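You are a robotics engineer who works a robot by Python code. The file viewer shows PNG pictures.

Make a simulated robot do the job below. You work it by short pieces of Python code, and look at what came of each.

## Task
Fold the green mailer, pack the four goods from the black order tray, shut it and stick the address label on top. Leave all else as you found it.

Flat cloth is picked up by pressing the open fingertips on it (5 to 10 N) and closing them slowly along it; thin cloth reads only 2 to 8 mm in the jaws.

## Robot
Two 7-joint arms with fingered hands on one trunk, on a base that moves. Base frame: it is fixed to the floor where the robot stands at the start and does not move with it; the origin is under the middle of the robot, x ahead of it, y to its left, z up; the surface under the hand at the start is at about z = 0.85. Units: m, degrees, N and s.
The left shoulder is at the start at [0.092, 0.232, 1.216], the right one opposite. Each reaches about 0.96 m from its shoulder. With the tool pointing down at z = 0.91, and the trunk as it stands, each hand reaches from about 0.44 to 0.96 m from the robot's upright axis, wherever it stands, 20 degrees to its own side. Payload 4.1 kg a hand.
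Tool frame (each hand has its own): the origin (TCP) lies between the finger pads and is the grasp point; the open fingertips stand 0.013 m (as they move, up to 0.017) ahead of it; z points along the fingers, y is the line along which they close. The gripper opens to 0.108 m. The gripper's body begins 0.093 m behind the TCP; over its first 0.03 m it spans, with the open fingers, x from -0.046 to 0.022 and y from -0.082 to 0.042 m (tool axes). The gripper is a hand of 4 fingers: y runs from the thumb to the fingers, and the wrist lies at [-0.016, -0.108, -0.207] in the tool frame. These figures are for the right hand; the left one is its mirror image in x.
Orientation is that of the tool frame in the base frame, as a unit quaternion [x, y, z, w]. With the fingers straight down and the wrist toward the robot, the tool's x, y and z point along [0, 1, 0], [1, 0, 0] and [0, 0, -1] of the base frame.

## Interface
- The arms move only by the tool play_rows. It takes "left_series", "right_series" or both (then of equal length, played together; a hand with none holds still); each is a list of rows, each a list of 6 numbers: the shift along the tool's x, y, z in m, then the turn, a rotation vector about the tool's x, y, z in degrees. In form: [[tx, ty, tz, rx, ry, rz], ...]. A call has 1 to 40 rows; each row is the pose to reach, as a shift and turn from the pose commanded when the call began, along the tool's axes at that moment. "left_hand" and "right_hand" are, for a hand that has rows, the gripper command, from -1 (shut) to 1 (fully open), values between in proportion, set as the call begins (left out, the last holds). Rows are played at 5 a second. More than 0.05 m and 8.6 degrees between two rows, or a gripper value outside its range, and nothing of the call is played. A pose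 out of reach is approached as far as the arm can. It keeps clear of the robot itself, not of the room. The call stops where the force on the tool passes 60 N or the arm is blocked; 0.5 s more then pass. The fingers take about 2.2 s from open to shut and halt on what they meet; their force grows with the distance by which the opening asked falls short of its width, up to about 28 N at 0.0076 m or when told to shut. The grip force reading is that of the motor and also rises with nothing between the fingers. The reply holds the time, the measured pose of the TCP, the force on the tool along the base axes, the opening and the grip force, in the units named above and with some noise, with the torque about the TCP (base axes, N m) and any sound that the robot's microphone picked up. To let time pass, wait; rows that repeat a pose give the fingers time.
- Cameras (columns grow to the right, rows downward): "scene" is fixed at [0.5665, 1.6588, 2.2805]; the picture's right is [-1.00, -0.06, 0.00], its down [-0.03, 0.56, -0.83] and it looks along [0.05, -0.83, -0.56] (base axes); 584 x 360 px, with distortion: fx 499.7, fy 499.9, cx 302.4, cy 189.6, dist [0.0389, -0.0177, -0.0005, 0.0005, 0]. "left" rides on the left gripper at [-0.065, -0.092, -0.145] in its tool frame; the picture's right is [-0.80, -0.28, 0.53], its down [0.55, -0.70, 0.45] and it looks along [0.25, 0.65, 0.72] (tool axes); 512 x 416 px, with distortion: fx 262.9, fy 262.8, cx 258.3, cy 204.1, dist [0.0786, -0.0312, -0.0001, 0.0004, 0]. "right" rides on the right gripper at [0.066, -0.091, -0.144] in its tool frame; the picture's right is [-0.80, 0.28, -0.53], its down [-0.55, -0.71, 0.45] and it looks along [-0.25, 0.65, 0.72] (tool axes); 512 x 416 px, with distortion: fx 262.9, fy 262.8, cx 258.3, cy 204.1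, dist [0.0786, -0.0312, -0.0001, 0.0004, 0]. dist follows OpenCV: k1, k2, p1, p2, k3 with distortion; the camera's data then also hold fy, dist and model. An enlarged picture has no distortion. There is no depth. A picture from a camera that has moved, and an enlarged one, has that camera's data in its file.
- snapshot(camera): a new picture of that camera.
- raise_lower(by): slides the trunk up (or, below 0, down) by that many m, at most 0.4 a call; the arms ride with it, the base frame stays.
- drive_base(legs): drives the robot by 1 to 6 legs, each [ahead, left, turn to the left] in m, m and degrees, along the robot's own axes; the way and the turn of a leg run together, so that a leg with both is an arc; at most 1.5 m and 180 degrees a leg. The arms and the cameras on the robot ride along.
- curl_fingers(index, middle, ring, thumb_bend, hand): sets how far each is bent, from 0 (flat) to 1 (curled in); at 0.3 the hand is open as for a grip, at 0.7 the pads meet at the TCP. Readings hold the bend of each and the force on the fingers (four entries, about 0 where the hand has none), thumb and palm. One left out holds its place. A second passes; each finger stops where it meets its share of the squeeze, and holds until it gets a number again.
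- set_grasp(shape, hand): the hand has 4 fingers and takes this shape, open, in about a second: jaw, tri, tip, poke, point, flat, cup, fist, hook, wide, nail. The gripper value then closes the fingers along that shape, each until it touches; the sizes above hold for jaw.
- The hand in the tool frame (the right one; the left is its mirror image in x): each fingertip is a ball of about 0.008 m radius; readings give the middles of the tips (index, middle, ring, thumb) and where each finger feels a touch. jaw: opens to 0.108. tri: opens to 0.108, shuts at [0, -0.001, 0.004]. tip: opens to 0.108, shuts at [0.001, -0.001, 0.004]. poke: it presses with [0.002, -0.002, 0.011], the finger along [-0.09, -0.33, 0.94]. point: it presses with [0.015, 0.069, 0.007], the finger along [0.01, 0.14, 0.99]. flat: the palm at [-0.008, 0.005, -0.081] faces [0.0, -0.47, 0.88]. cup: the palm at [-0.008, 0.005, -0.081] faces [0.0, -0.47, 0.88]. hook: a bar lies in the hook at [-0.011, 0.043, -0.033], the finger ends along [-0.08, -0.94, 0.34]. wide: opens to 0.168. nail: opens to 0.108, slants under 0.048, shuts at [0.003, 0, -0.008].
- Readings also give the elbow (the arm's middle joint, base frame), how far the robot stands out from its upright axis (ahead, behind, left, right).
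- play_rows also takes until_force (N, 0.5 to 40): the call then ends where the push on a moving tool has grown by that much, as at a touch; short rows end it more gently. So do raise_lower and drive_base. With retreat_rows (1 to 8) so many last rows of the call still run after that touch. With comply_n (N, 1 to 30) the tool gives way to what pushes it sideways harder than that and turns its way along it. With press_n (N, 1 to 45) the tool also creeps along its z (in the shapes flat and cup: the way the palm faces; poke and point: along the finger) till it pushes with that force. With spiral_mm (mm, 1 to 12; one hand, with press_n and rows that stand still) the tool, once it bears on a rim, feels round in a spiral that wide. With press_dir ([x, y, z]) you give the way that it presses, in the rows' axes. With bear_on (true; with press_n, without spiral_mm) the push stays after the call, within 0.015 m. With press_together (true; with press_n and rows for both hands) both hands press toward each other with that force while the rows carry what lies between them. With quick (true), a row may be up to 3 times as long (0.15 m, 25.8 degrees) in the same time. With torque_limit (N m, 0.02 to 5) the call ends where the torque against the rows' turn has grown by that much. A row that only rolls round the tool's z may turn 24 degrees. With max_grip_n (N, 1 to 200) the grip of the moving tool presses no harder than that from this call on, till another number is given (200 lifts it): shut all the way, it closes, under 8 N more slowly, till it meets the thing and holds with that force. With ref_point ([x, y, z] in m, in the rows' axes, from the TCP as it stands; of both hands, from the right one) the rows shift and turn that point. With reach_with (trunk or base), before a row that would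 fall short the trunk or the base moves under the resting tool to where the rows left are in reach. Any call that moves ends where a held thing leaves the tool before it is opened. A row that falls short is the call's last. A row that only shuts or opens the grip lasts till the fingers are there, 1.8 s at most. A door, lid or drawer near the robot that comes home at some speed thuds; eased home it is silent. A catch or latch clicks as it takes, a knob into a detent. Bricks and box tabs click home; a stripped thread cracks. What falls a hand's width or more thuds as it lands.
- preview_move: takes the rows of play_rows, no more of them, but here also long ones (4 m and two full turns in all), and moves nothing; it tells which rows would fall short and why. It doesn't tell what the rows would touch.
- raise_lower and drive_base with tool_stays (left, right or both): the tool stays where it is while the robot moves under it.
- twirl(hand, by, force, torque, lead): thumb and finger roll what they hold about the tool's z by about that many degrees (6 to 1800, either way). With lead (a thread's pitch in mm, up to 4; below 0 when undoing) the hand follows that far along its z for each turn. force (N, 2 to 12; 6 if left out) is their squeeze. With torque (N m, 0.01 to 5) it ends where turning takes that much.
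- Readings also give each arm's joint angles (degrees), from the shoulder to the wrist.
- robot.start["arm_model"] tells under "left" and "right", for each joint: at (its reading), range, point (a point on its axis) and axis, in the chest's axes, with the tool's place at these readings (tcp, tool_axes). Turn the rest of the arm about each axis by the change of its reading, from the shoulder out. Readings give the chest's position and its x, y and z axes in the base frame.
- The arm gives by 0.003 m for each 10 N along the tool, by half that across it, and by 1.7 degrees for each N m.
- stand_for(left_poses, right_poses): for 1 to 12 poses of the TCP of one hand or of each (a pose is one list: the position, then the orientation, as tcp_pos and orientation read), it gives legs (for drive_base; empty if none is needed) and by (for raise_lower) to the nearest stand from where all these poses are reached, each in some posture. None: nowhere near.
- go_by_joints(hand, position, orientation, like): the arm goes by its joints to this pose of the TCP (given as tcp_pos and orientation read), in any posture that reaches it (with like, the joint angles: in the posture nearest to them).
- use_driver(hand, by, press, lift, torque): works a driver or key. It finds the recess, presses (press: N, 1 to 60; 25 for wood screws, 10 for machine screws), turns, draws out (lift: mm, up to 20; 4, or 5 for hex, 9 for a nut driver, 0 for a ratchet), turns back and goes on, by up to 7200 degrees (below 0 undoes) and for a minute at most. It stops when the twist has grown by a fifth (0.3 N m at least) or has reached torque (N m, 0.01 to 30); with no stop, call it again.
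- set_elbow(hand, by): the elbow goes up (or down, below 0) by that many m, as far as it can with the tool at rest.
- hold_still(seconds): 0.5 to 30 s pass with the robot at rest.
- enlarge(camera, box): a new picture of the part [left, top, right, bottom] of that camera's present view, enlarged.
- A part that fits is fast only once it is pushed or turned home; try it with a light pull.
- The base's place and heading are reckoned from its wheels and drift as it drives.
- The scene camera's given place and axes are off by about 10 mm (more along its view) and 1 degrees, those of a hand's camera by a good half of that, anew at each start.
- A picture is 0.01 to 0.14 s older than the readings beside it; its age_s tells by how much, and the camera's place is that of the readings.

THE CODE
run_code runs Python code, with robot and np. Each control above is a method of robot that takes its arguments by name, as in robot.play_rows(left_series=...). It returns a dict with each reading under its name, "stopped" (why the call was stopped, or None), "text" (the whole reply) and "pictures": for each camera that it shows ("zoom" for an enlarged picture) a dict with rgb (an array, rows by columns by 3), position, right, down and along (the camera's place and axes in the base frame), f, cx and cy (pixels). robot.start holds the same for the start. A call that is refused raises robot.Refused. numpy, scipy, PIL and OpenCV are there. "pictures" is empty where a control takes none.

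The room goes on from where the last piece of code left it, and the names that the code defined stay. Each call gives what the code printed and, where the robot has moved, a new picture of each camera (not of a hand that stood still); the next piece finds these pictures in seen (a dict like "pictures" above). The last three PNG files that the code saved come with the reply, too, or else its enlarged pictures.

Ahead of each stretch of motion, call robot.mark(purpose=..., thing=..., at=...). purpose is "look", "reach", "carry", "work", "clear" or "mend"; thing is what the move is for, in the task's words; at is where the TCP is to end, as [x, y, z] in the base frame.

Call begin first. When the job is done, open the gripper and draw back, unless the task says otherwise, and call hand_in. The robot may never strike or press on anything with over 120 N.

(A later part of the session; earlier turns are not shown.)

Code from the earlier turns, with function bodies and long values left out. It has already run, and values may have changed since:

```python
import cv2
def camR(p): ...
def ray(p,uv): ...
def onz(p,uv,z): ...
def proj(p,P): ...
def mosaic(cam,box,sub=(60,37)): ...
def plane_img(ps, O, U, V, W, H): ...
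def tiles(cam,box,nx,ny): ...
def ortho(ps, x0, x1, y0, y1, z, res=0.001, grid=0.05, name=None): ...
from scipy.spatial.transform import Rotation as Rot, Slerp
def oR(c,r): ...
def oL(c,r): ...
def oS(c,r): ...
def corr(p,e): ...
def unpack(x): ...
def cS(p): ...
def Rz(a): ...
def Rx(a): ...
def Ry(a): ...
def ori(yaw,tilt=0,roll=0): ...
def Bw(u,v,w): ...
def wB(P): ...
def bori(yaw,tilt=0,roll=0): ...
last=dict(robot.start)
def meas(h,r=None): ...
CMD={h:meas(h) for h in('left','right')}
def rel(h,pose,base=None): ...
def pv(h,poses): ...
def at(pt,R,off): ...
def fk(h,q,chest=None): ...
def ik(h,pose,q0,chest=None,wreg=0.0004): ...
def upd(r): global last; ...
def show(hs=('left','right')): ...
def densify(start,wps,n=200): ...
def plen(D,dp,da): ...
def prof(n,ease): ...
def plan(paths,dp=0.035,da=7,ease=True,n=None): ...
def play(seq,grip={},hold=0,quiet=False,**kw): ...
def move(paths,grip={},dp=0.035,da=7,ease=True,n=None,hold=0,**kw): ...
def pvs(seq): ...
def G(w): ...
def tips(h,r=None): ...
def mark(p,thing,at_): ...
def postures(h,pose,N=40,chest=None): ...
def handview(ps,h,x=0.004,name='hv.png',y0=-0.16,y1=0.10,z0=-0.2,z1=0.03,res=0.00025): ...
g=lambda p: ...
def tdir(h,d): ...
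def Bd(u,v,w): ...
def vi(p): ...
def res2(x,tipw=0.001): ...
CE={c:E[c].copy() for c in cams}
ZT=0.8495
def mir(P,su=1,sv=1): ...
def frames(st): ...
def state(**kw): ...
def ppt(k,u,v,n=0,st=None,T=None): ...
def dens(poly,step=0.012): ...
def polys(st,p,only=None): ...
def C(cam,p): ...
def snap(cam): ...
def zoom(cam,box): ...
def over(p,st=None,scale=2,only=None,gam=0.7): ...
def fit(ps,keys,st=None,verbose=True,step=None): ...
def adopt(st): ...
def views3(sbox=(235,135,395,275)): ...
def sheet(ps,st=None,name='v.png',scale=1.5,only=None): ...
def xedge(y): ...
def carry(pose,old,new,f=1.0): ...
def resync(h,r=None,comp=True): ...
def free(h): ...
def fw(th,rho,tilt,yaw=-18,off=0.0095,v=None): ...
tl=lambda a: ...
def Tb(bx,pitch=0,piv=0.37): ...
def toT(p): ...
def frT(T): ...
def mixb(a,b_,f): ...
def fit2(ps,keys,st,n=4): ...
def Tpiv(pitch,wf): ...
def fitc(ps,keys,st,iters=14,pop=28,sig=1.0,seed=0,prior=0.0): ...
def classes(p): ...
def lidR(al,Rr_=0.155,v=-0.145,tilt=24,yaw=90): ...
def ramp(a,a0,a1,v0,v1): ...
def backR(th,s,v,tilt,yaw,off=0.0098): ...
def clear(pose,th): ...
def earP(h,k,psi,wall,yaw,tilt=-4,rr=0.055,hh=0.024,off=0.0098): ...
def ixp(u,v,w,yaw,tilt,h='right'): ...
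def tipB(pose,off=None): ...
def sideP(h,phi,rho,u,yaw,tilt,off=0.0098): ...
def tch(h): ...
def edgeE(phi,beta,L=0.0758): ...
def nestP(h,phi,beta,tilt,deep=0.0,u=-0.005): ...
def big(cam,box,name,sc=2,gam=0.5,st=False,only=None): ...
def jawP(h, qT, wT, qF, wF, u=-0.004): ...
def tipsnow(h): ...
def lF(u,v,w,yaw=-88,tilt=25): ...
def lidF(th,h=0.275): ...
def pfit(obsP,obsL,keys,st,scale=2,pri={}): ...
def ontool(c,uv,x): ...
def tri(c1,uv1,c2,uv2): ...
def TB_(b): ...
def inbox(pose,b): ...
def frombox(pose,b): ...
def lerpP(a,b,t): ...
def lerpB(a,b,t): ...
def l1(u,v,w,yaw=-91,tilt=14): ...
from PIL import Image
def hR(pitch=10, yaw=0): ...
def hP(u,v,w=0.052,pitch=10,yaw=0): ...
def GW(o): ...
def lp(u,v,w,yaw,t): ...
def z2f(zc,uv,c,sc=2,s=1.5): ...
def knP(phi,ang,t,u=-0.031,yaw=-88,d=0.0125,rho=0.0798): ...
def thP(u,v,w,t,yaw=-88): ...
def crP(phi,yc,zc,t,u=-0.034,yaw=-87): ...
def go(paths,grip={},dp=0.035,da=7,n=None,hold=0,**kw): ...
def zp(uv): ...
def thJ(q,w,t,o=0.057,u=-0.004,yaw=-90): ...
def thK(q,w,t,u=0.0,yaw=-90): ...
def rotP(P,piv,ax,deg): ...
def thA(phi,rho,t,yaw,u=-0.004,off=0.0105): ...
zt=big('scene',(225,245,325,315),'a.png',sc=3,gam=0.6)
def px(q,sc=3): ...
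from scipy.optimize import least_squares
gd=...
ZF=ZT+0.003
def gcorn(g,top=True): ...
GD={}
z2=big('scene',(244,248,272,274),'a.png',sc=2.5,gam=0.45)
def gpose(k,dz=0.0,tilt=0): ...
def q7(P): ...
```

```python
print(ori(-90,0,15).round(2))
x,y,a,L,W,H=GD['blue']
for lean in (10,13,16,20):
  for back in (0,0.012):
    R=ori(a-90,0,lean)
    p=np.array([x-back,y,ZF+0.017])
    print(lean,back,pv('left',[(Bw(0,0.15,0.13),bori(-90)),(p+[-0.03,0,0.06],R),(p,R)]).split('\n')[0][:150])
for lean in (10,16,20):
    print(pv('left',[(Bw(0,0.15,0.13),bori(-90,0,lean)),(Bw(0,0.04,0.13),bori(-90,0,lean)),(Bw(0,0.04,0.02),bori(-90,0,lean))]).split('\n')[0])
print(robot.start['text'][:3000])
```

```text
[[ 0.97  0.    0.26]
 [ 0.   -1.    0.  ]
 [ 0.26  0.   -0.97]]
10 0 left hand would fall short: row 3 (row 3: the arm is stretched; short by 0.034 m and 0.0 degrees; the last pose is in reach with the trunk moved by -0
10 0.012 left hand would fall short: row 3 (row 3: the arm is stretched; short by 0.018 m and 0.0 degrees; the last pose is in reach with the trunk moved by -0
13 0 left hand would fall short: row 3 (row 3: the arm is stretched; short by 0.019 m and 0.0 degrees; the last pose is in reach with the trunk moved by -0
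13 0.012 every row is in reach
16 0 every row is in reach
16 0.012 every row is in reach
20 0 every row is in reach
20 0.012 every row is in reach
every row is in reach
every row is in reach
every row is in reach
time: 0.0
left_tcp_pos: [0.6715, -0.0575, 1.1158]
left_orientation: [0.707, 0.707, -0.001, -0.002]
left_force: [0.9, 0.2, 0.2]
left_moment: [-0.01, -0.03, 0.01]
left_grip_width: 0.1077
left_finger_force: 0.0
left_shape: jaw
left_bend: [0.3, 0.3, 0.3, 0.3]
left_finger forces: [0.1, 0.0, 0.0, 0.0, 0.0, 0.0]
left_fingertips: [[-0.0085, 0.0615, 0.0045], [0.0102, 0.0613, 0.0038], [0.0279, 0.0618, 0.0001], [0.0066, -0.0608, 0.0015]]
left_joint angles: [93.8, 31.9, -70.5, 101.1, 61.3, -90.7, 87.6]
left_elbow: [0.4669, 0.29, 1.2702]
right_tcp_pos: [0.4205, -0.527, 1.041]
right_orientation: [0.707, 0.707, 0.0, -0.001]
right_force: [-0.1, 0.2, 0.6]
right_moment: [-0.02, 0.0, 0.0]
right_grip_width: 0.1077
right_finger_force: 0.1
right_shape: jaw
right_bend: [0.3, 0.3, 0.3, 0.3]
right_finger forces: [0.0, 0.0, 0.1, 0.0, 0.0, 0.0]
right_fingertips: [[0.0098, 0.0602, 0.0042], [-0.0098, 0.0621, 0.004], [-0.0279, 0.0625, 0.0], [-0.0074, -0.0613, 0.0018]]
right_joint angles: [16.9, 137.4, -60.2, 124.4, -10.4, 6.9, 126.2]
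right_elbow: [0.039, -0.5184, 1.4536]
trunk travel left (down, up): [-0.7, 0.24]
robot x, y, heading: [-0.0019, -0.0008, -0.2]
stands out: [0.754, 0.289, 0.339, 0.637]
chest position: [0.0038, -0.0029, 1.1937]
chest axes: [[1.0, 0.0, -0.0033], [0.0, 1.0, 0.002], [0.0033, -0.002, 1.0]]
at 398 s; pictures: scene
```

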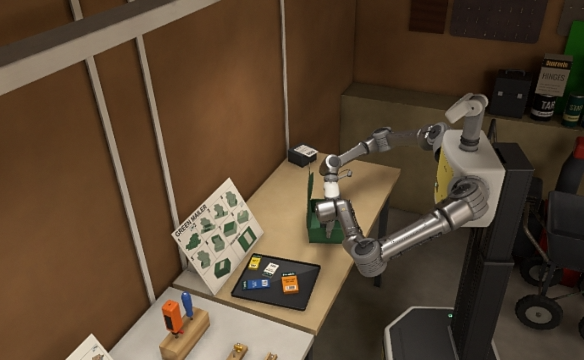

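```python
pl,Rl=CMD['left']
Po=gpose('orange',0.055)
seqL=[(pl+[0,0,dz],Rl) for dz in (0.010,0.014,0.016,0.022)]
sv=dict(CMD); CMD['left']=seqL[-1]
rest=plan({'left':[(Bw(-0.006,0.106,0.118),bori(-90)),(np.array([0.565,0.08,0.985]),ori(-62)),(Po[0]+[-0.01,-0.01,0.02],ori(4)),Po]},0.04,7.5)['left']
CMD['left']=sv['left']
seqL+=rest
PRpark=(Bw(-0.04,-0.25,0.17),bori(90,14))
seqR=plan({'right':[(Bw(-0.036,-0.02,0.125),bori(90,14)),(Bw(-0.04,-0.12,0.165),bori(90,14)),PRpark]},0.04,7)['right']
seqR+= [seqR[-1]]*(len(seqL)-len(seqR))
seq={'left':seqL,'right':seqR}
print(len(seqL),pvs(seq))
mark('reach','orange rekey kit in the order tray',Po[0])
r=play(seq,{'left':G(0.086)})
l1=snap('left'); r1=snap('right')
def drawg(p,keys,sc=2,gam=0.6):
    im=over(p,False,sc,None,gam)
    for k in keys:
        for top in (True,False):
            q=proj(p,gcorn(GD[k],top)); cv2.polylines(im,[np.round(((q+0.5)*sc-0.5)*16).astype(np.int32)],True,(255,60,255) if top else (60,255,255),1,cv2.LINE_AA,4)
    return im
Image.fromarray(drawg(l1,GD,3)).save('a.png'); sheet([r1],None,'b.png',2)
```

```text
21 ['every row is in reach']
t 402.9 stopped: None
left B [0.145  0.3715 0.0756] err [-0.7393  0.0611  0.6   ] F [0.1, 0.8, 0.3] M [-0.02, -0.01, 0.0] w 0.0872 ff [0.0, 0.0, 0.0, 0.0, 0.0, 0.0]
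right B [-0.0394 -0.2503  0.1705] err [ 0.6 -0.3  0.5] F [0.4, -0.1, 0.4] M [0.0, 0.02, 0.03] w 0.0352 ff [0.0, 0.0, 0.0, 0.0, 0.0, 0.0]
["left joints allow a turn about the tool's z of: [150.0, -120.0]", "right joints allow a turn about the tool's z of: [70.0, -260.0]"]
at 403 s; pictures: scene, right, left, a.png, b.png
```

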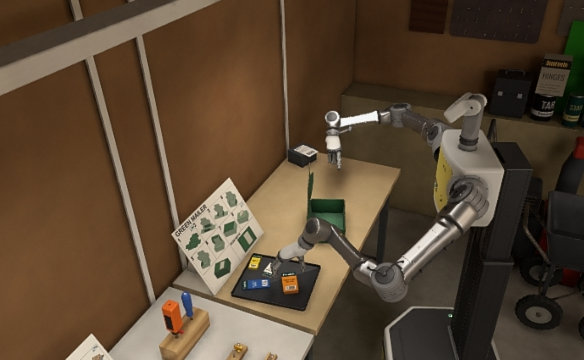

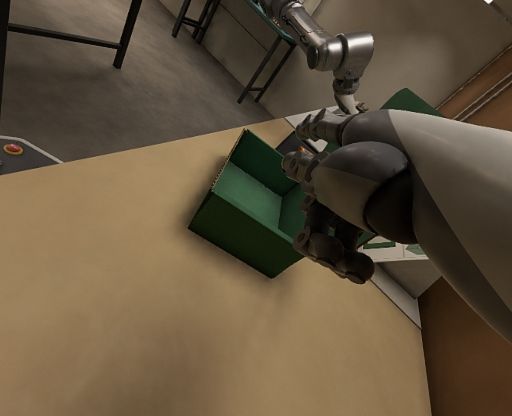

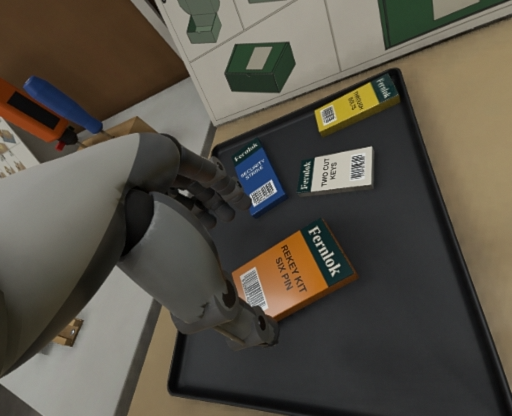

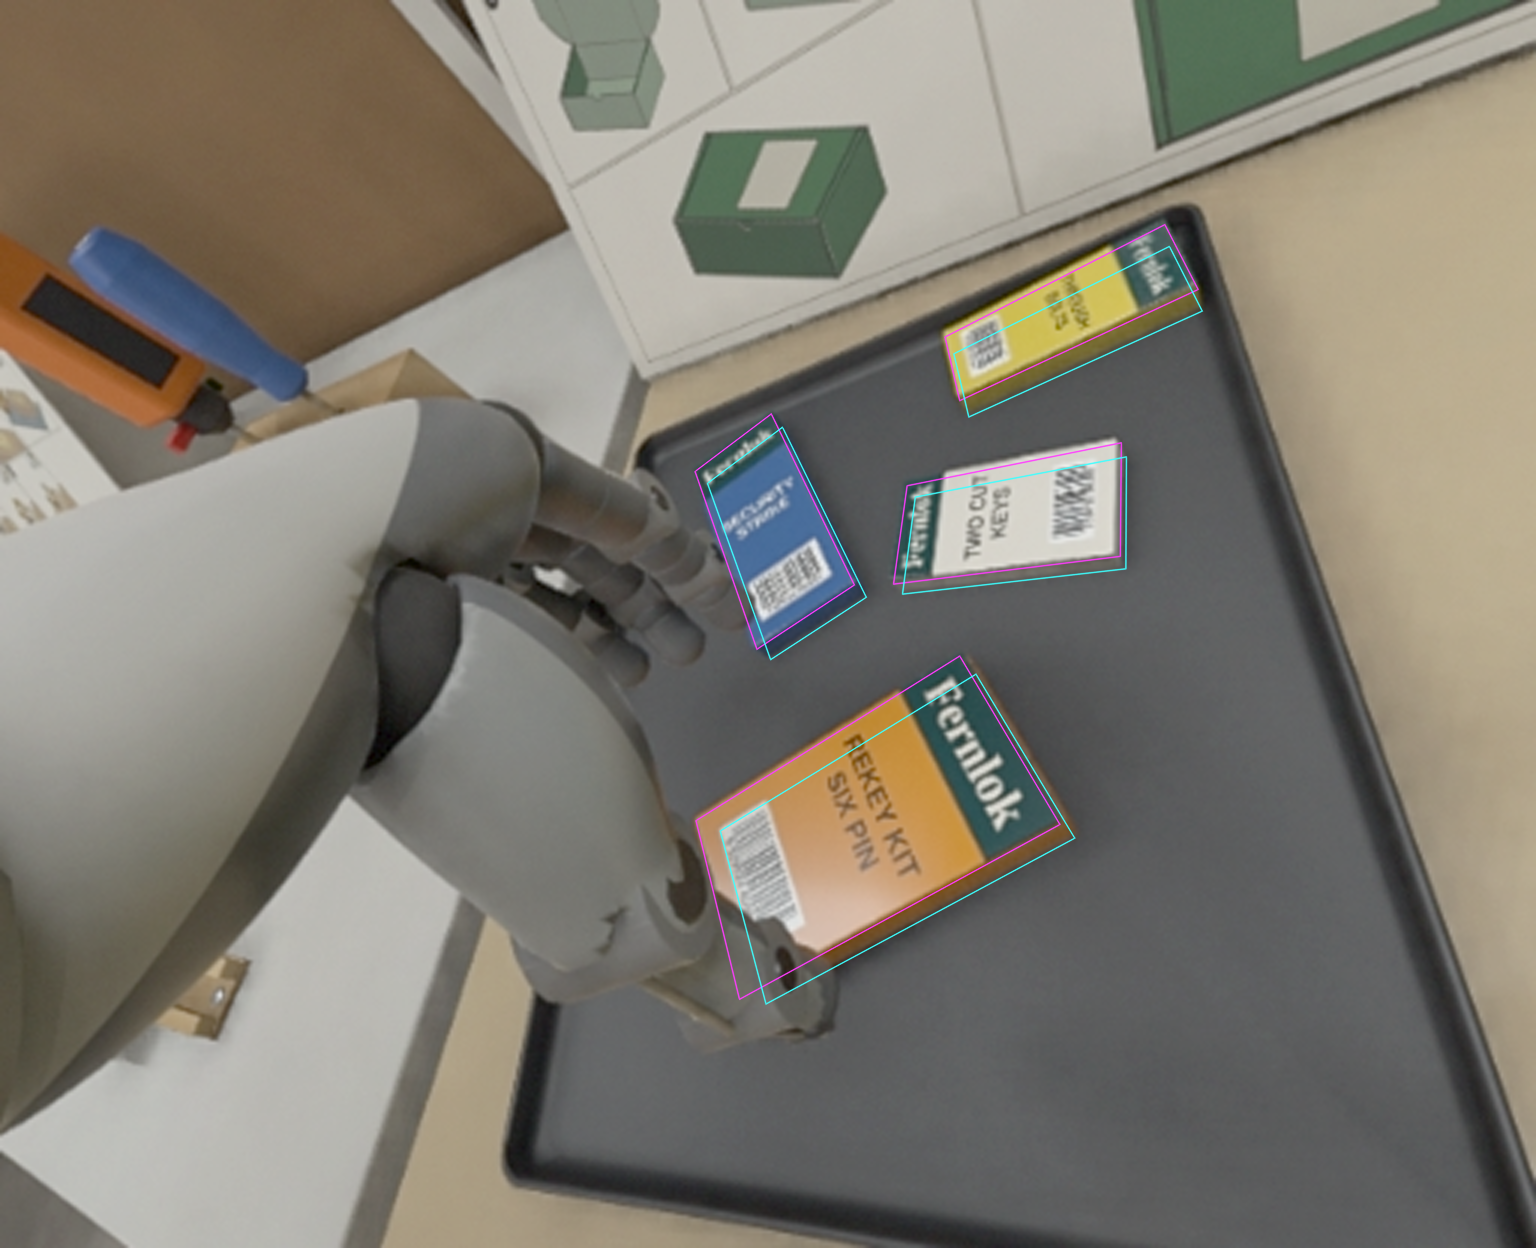

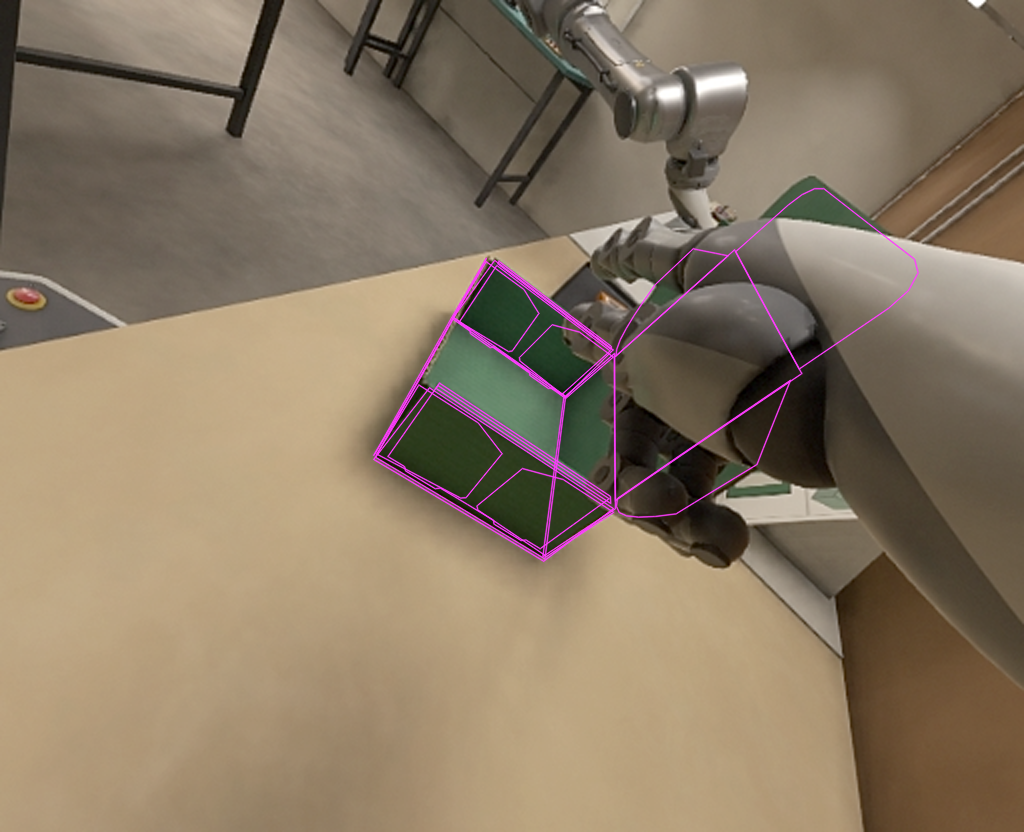

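```python
print(last['left_fingertips'])
zr=zoom('right',(200,115,330,225)); Image.fromarray(over(zr,False,2,None,0.5)).save('b.png')
Pg=gpose('orange',0.0); Pg=(Pg[0]-Pg[1][:,0]*0.004,Pg[1])
mark('reach','orange rekey kit in the order tray',Pg[0])
r=move({'left':[(Pg[0]+[0,0,0.008],Pg[1])]},dp=0.025)
r=play({'left':[(Pg[0]+[0,0,d],Pg[1]) for d in (0.004,0.001,-0.001,-0.003,-0.005)]},until_force=2.0)
print(meas('left')[0],tips('left').round(4))
```

```text
[[-0.0094, 0.0502, 0.0034], [0.0108, 0.0495, 0.0042], [0.0272, 0.0509, 0.0004], [0.0069, -0.0508, 0.0028]]
t 404.0 stopped: None
left B [0.1448 0.3687 0.0294] err [-1.636  1.2    1.4  ] F [0.4, 0.0, 0.1] M [0.02, 0.0, 0.02] w 0.0872 ff [0.0, 0.0, 0.1, 0.0, 0.0, 0.0]
["left joints allow a turn about the tool's z of: [140.0, -130.0]"]
t 405.2 stopped: None
left B [0.1454 0.3687 0.0184] err [-1.036  1.2    3.4  ] F [0.2, 0.4, 1.3] M [0.03, -0.05, -0.01] w 0.0872 ff [0.0, 1.3, 0.0, 0.0, 0.1, 0.0]
["left joints allow a turn about the tool's z of: [130.0, -120.0]"]
[0.7104 0.2037 0.8679] [[0.7615 0.2034 0.8645]
 [0.7572 0.2232 0.8637]
 [0.7556 0.2396 0.8674]
 [0.6592 0.2014 0.8651]]
at 405 s; pictures: scene, left, b.png
```

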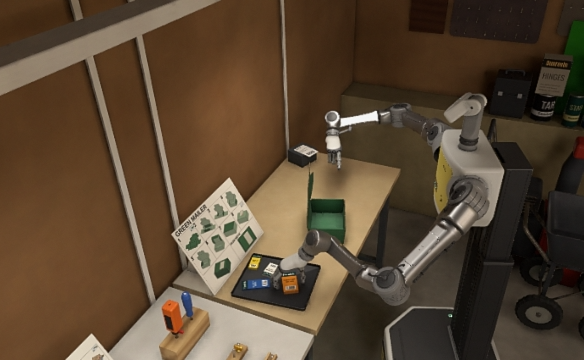

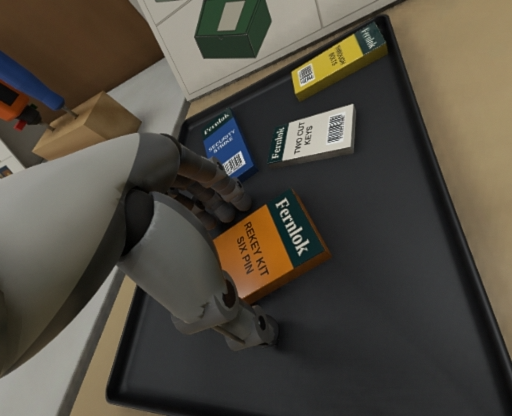

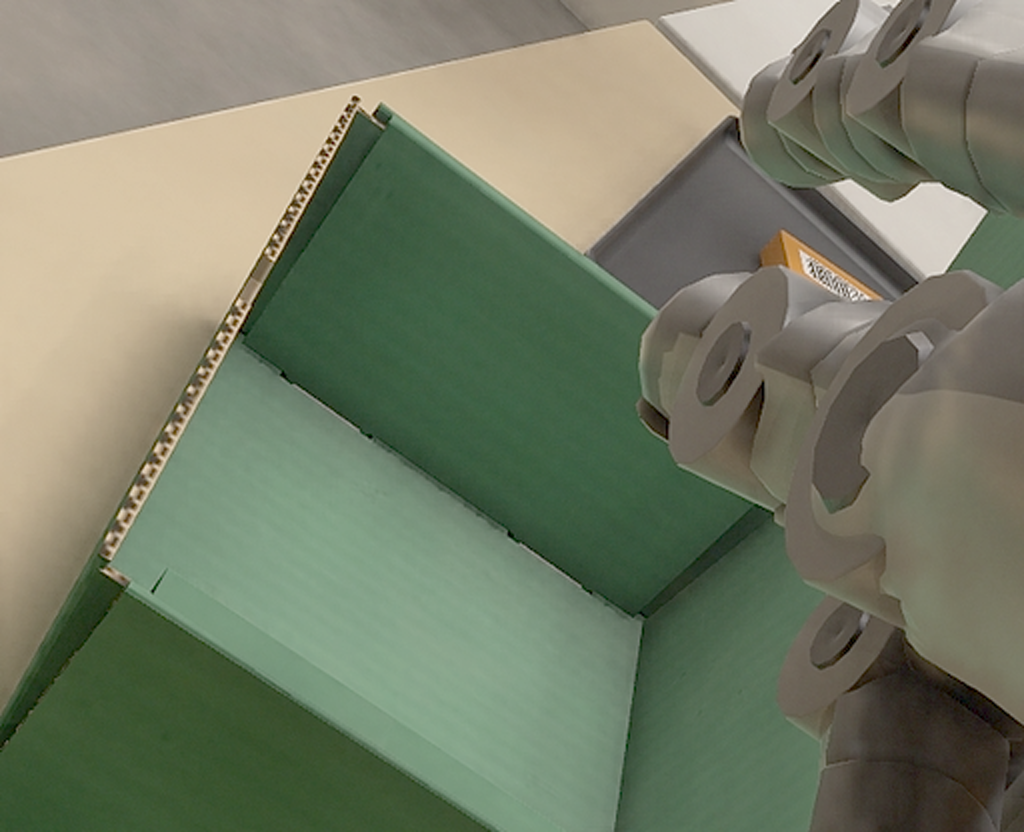

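```python
l2=snap('left')
Pg=(np.array([Pg[0][0],Pg[0][1],0.8675]),Pg[1])
r=play({'left':[Pg]},{'left':-1},max_grip_n=12)
print(last['left_fingertips'],last.get('left_touch'),last['left_finger_force'])
l3=snap('left')
Image.fromarray(drawg(l3,GD,3)).save('a.png')
```

```text
t 405.9 stopped: None
left B [0.1458 0.3679 0.02  ] err [-0.636  0.4    2.   ] F [0.3, 1.0, 0.4] M [0.02, -0.01, -0.01] w 0.0746 ff [0.1, 0.0, 0.1, 0.0, 0.0, 0.0]
["left joints allow a turn about the tool's z of: [130.0, -120.0]"]
[[-0.0095, 0.0422, 0.0037], [0.0104, 0.0441, 0.0046], [0.0276, 0.0451, -0.001], [0.0055, -0.0455, 0.003]] None 0.0
at 406 s; pictures: scene, left, a.png
```

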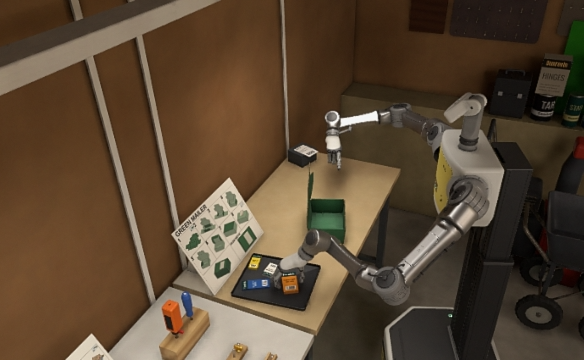

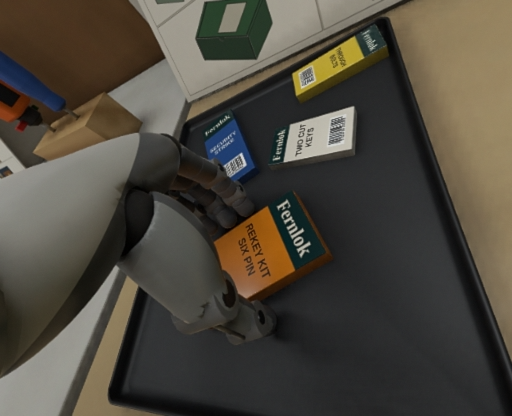

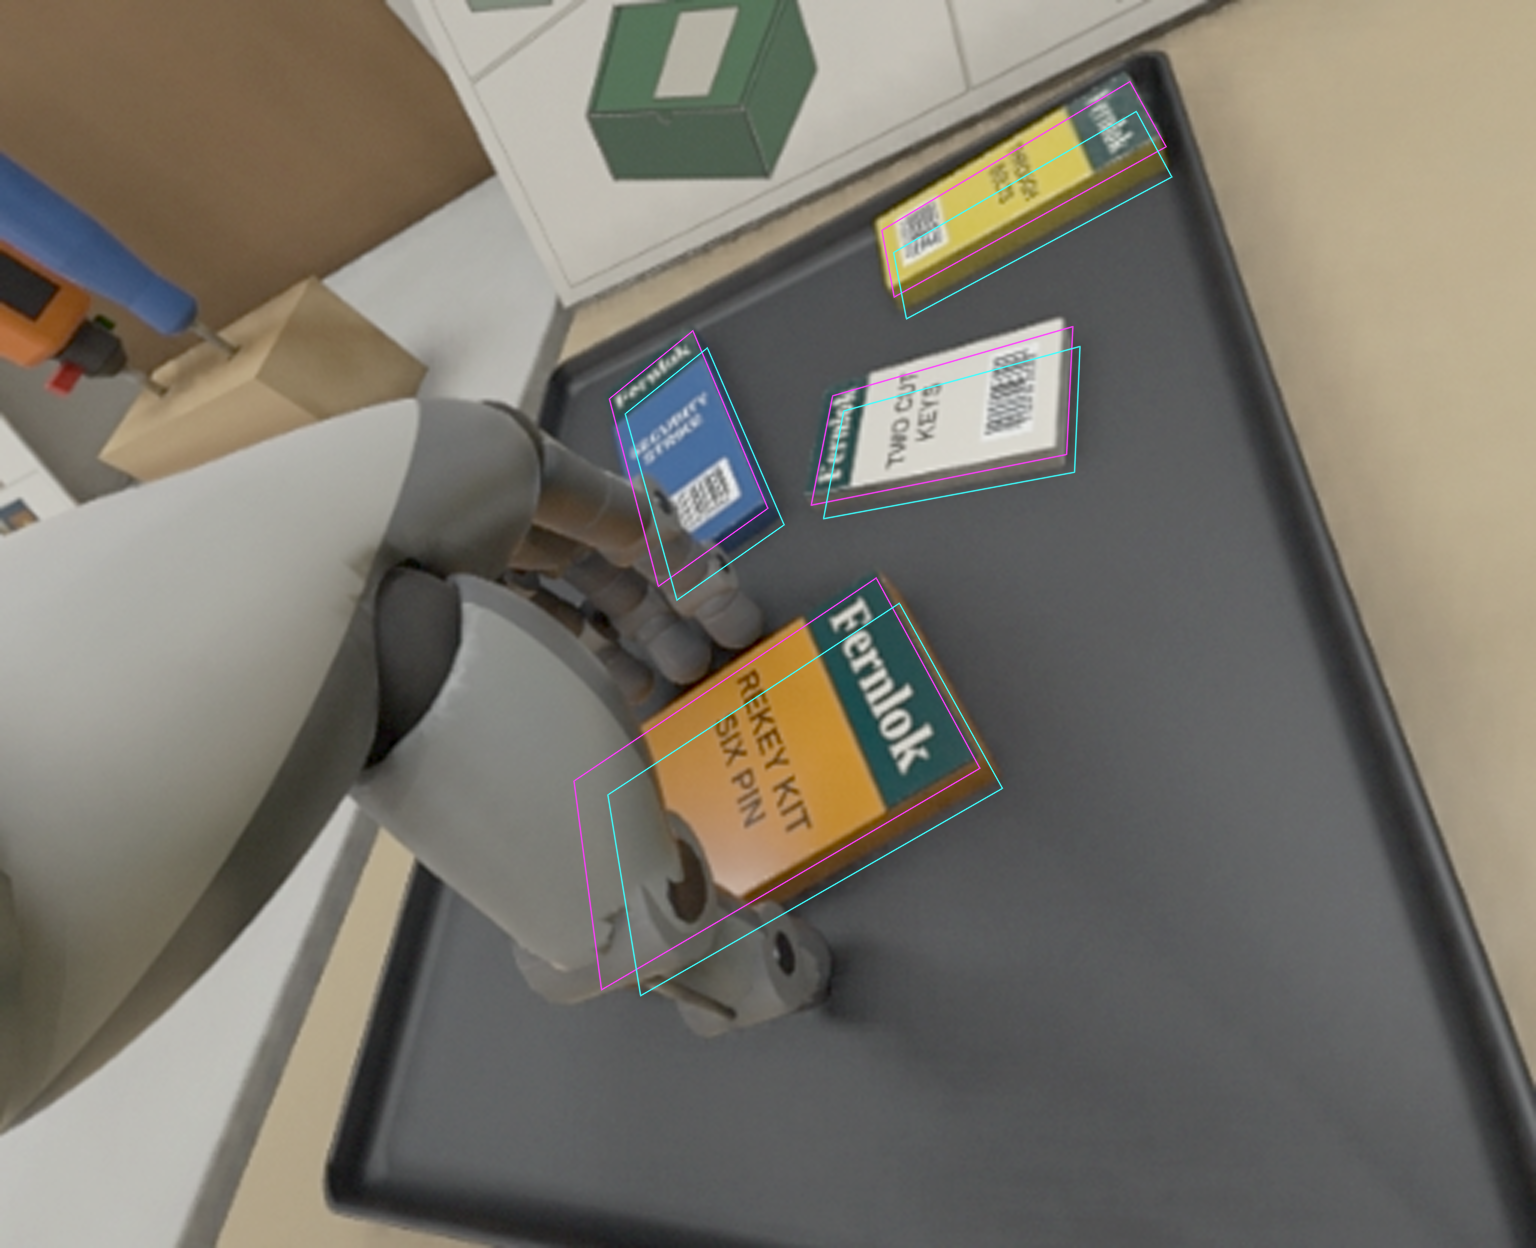

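```python
Pg=(Pg[0]+[0,0,-0.001],Pg[1])
r=play({'left':[Pg]},{'left':-1},hold=4,max_grip_n=12)
print(last['left_fingertips'],last.get('left_touch'),last['left_finger_force'],meas('left')[0])
```

```text
t 407.9 stopped: None
left B [0.1445 0.3692 0.0195] err [-1.936  1.7    2.5  ] F [0.3, 0.6, 1.4] M [0.0, 0.0, 0.03] w 0.0517 ff [6.3, 3.6, 1.6, 0.1, 11.4, 0.0]
["left joints allow a turn about the tool's z of: [130.0, -120.0]"]
[[-0.0093, 0.0332, 0.0034], [0.0102, 0.0328, 0.0037], [0.0283, 0.0338, 0.0001], [0.0043, -0.0362, 0.003]] [[-0.0088, 0.0267, 0.0033], [0.0094, 0.0283, 0.0041], [0.0283, 0.0284, 0.001], [0.0031, -0.0303, 0.0029]] 12.1 [0.7095 0.2042 0.869 ]
at 408 s; pictures: scene, left
```

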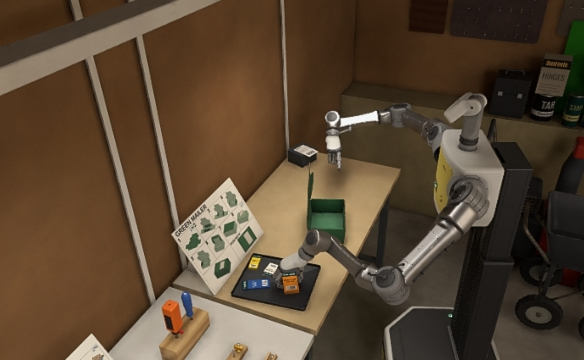

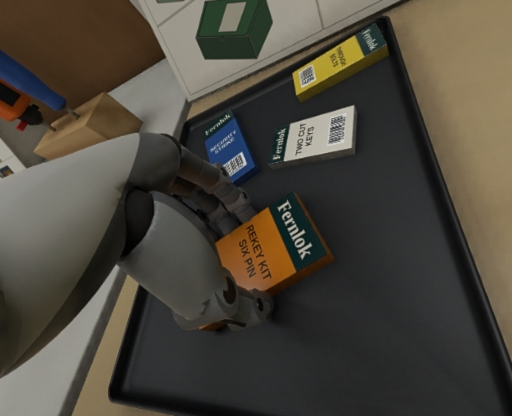

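```python
pl,Rl=CMD['left']
Pp=(Bw(0.001,-0.026,0.0165),bori(-90))
path=[(pl+[-0.002,-0.002,0.03],Rl),(np.array([0.585,0.115,0.975]),ori(-50)),(Bw(-0.002,0.16,0.122),bori(-88)),(Bw(0,0.01,0.118),bori(-90)),(Bw(0.001,-0.024,0.095),bori(-90)),(Pp[0]+[0,0,0.014],Pp[1])]
print(pvs(plan({'left':path},0.04,7.5)))
mark('carry','orange rekey kit into the mailer',Pp[0])
r=go({'left':path},dp=0.04,da=7.5)
l4=snap('left'); r4=snap('right'); sheet([l4,r4],None,'a.png',1.8,only=['front','inL','inR','back','floor'])
```

```text
['every row is in reach']
t 410.5 stopped: stopped in row 11 (left hand): the held thing left the tool; the commanded pose is now the measured one
left B [0.0262 0.2861 0.1225] err [0. 0. 0.] F [0.1, 0.9, 0.2] M [-0.02, 0.02, 0.0] w 0.0258 ff [0.0, 0.1, 0.1, 0.1, 0.1, 0.0]
["left joints allow a turn about the tool's z of: [210.0, -130.0]", 'stopped in row 11 (left hand): the held thing left the tool; the commanded pose is now the measured one']
t 413.8 stopped: None
left B [ 0.0001 -0.0268  0.0285] err [-0.9 -0.8 -2. ] F [0.5, -1.2, 0.2] M [0.0, 0.01, -0.04] w 0.0001 ff [0.0, 0.0, 0.1, 0.1, 0.1, 0.1]
["left joints allow a turn about the tool's z of: [60.0, -120.0]"]
at 414 s; pictures: scene, left, a.png
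```

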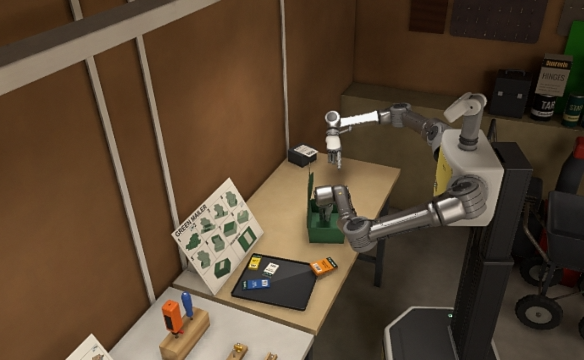

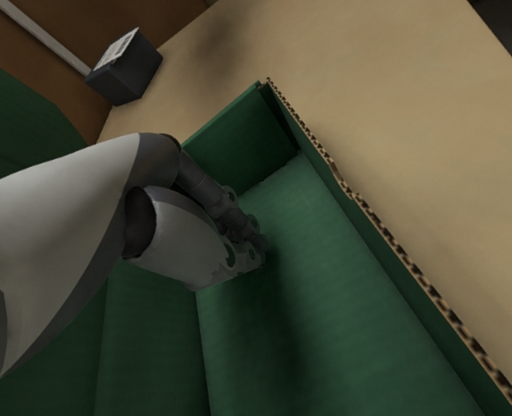

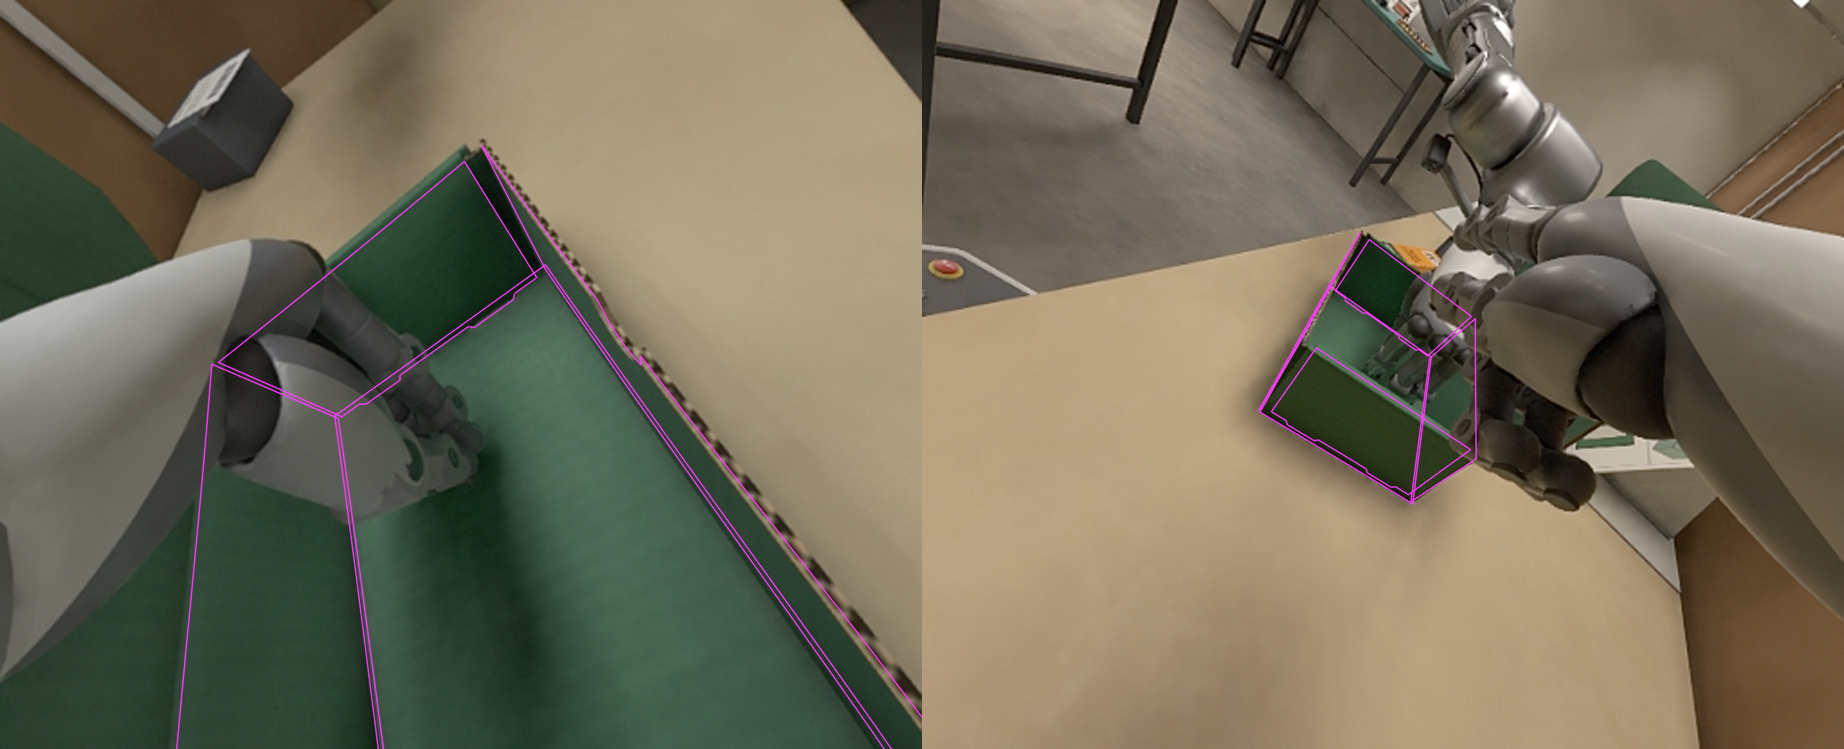

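```python
zs=[zoom('scene',(295,245,350,290)) for _ in range(3)]; zo=zs[0]; zo['rgb']=np.mean([z['rgb'].astype(float) for z in zs],0).astype(np.uint8)
Image.fromarray(over(zo,False,3,None,0.6)).save('a.png')
zr=zoom('right',(235,115,305,165)); Image.fromarray(over(zr,False,2.5,None,0.6)).save('b.png')
zt2=zoom('scene',(225,245,345,320)); im=ortho([zt2],0.50,0.98,-0.02,0.38,0.868,res=0.0005,grid=0.05,name='c.png')
print(zo['rgb'].shape,zr['rgb'].shape)
```

```text
(359, 584, 3) (416, 512, 3)
at 414 s; pictures: a.png, b.png, c.png
```

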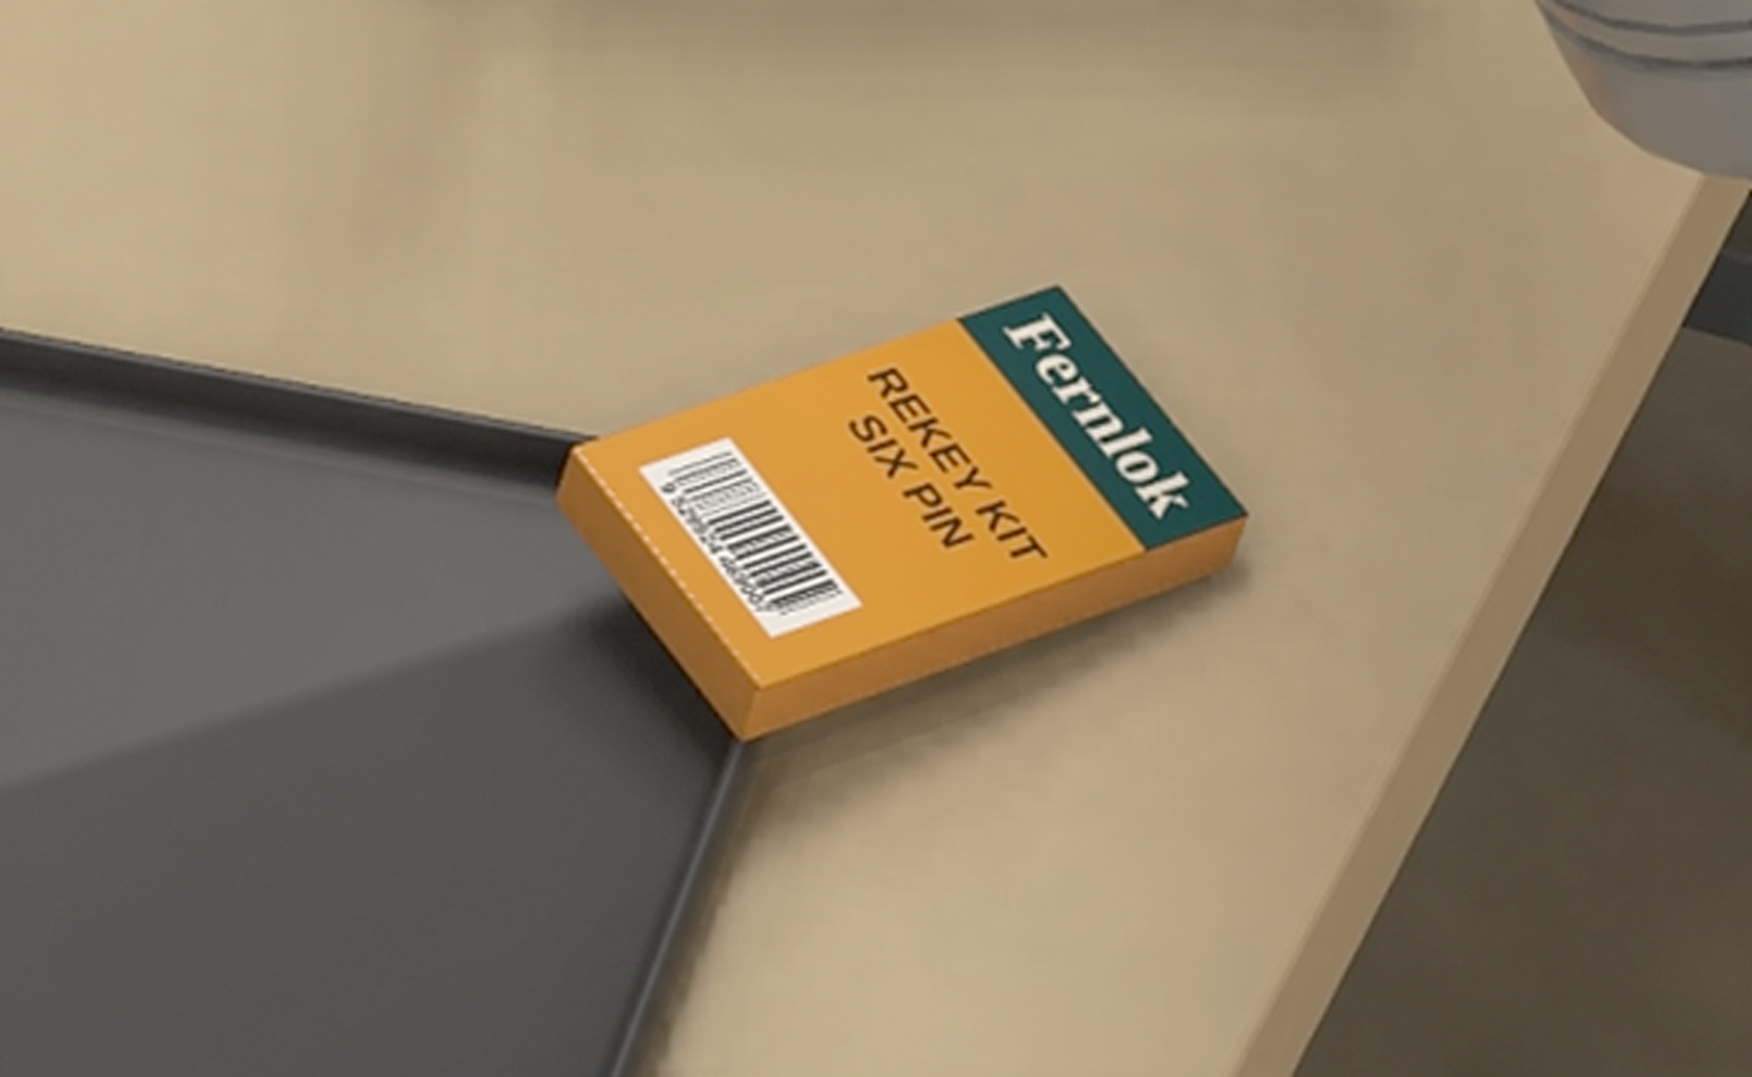

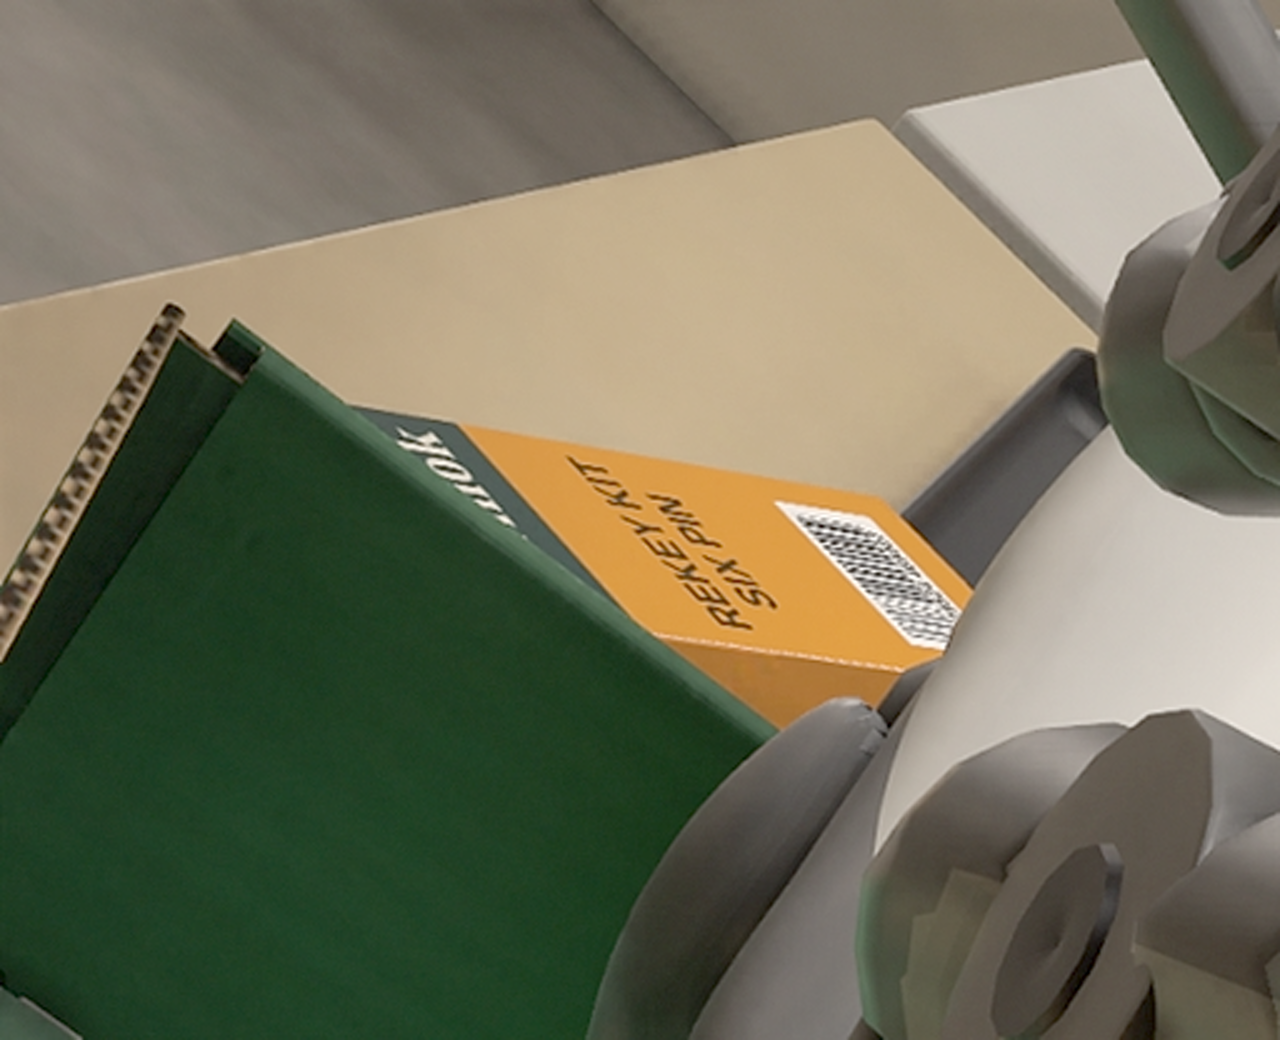

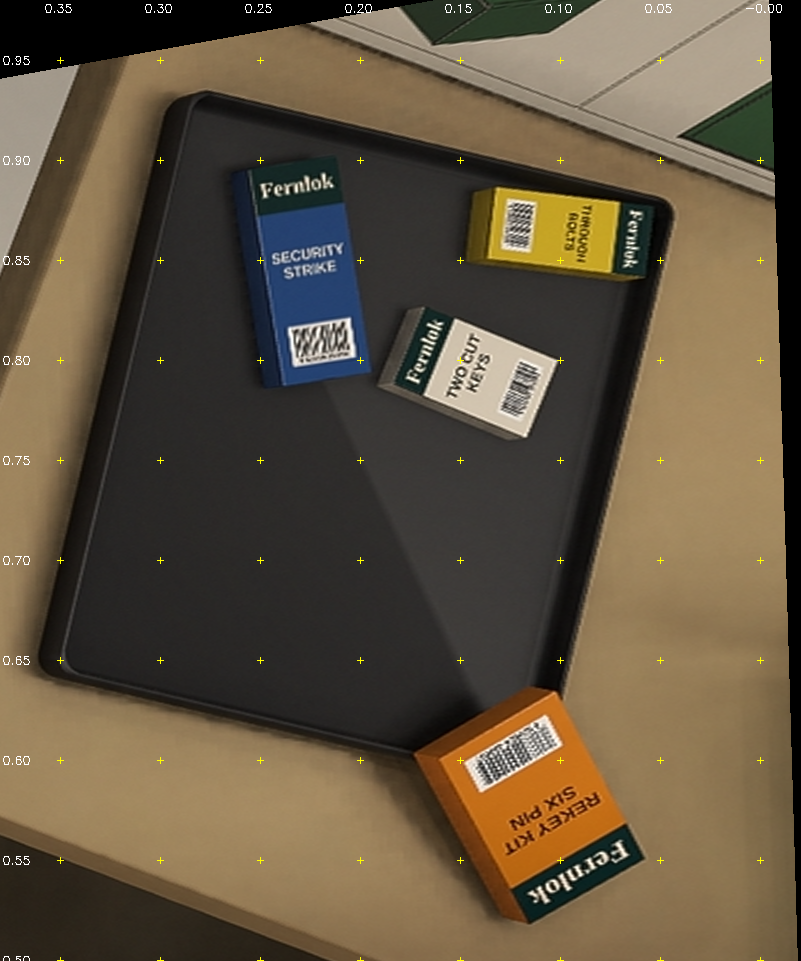

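```python
def ocorn(g):
    x,y,a,pit,H=g[:5]; L,W=0.1039,0.0578
    R=Rz(a)@Rx(pit)   # local y = long axis (barcode end +), local x = across
    o=np.array([x,y,ZT])  # middle of bottom edge at green end
    f=lambda i,j,k: o+R@np.array([i*W/2,j*L,k*H])
    return np.array([f(1,0,1),f(-1,0,1),f(-1,1,1),f(1,1,1),f(-1,0,0),f(-1,1,0),f(1,1,0)]),R,o
obs=px([(1058,286),(1247,515),(760,690),(576,448),(1233,563),(745,742),(556,492)])
s=least_squares(lambda g:(proj(zo,ocorn(g)[0])-obs).ravel(),[0.535,0.075,-62,10,0.014],x_scale=[.01,.01,5,5,.01]); print(s.x.round(4),s.fun.round(1)); OR=s.x
Pc,Ro,oo=ocorn(OR); print(Pc.round(4)); print('right cam pred',(proj(zr,Pc[2])+0.5)*2.5,'seen (875,497)')
print(tri([zo,zr],[obs[2],px([(875,497)],2.5)[0]]))
# heights in the left arm's own pictures
o1={'white':[(1116,438),(1115,554),None,None],'yellow':[None,None,(958,394),(944,330)],'orange':[None,None,None,(697,820)]}
for nm,p in (('l1',l1),('l3',l3)):
    print(nm,np.round(p['position'],4))
Image.fromarray(np.hstack([over(l1,False,6,None,0.5)[400:1400,1700:2500],over(l3,False,6,None,0.5)[100:1100,1560:2400]])).save('a.png')
Image.fromarray(over(l3,False,5,None,0.5)[850:1800,950:1750]).save('b.png')
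```

```text
[  0.5348   0.0827 -55.7897   7.8953   0.0124] [ 2.1  8.3  1.7 -4.7 -3.5 -9.2 -3.   5.5  3.2 -1.8 -1.4 -7.3  1.1  9.8]
[[0.5496 0.0578 0.8618]
 [0.5171 0.1056 0.8618]
 [0.6022 0.1635 0.8761]
 [0.6347 0.1157 0.8761]
 [0.5185 0.1066 0.8495]
 [0.6037 0.1644 0.8638]
 [0.6361 0.1166 0.8638]]
right cam pred [[873.2591 562.5621]] seen (875,497)
Traceback (most recent call last):
  File "code216", line 10, in <module>
    print(tri([zo,zr],[obs[2],px([(875,497)],2.5)[0]]))
          ~~~^^^^^^^^^^^^^^^^^^^^^^^^^^^^^^^^^^^^^^^^^
TypeError: tri() missing 2 required positional arguments: 'c2' and 'uv2'
at 414 s; pictures: none, as the robot has not moved
```

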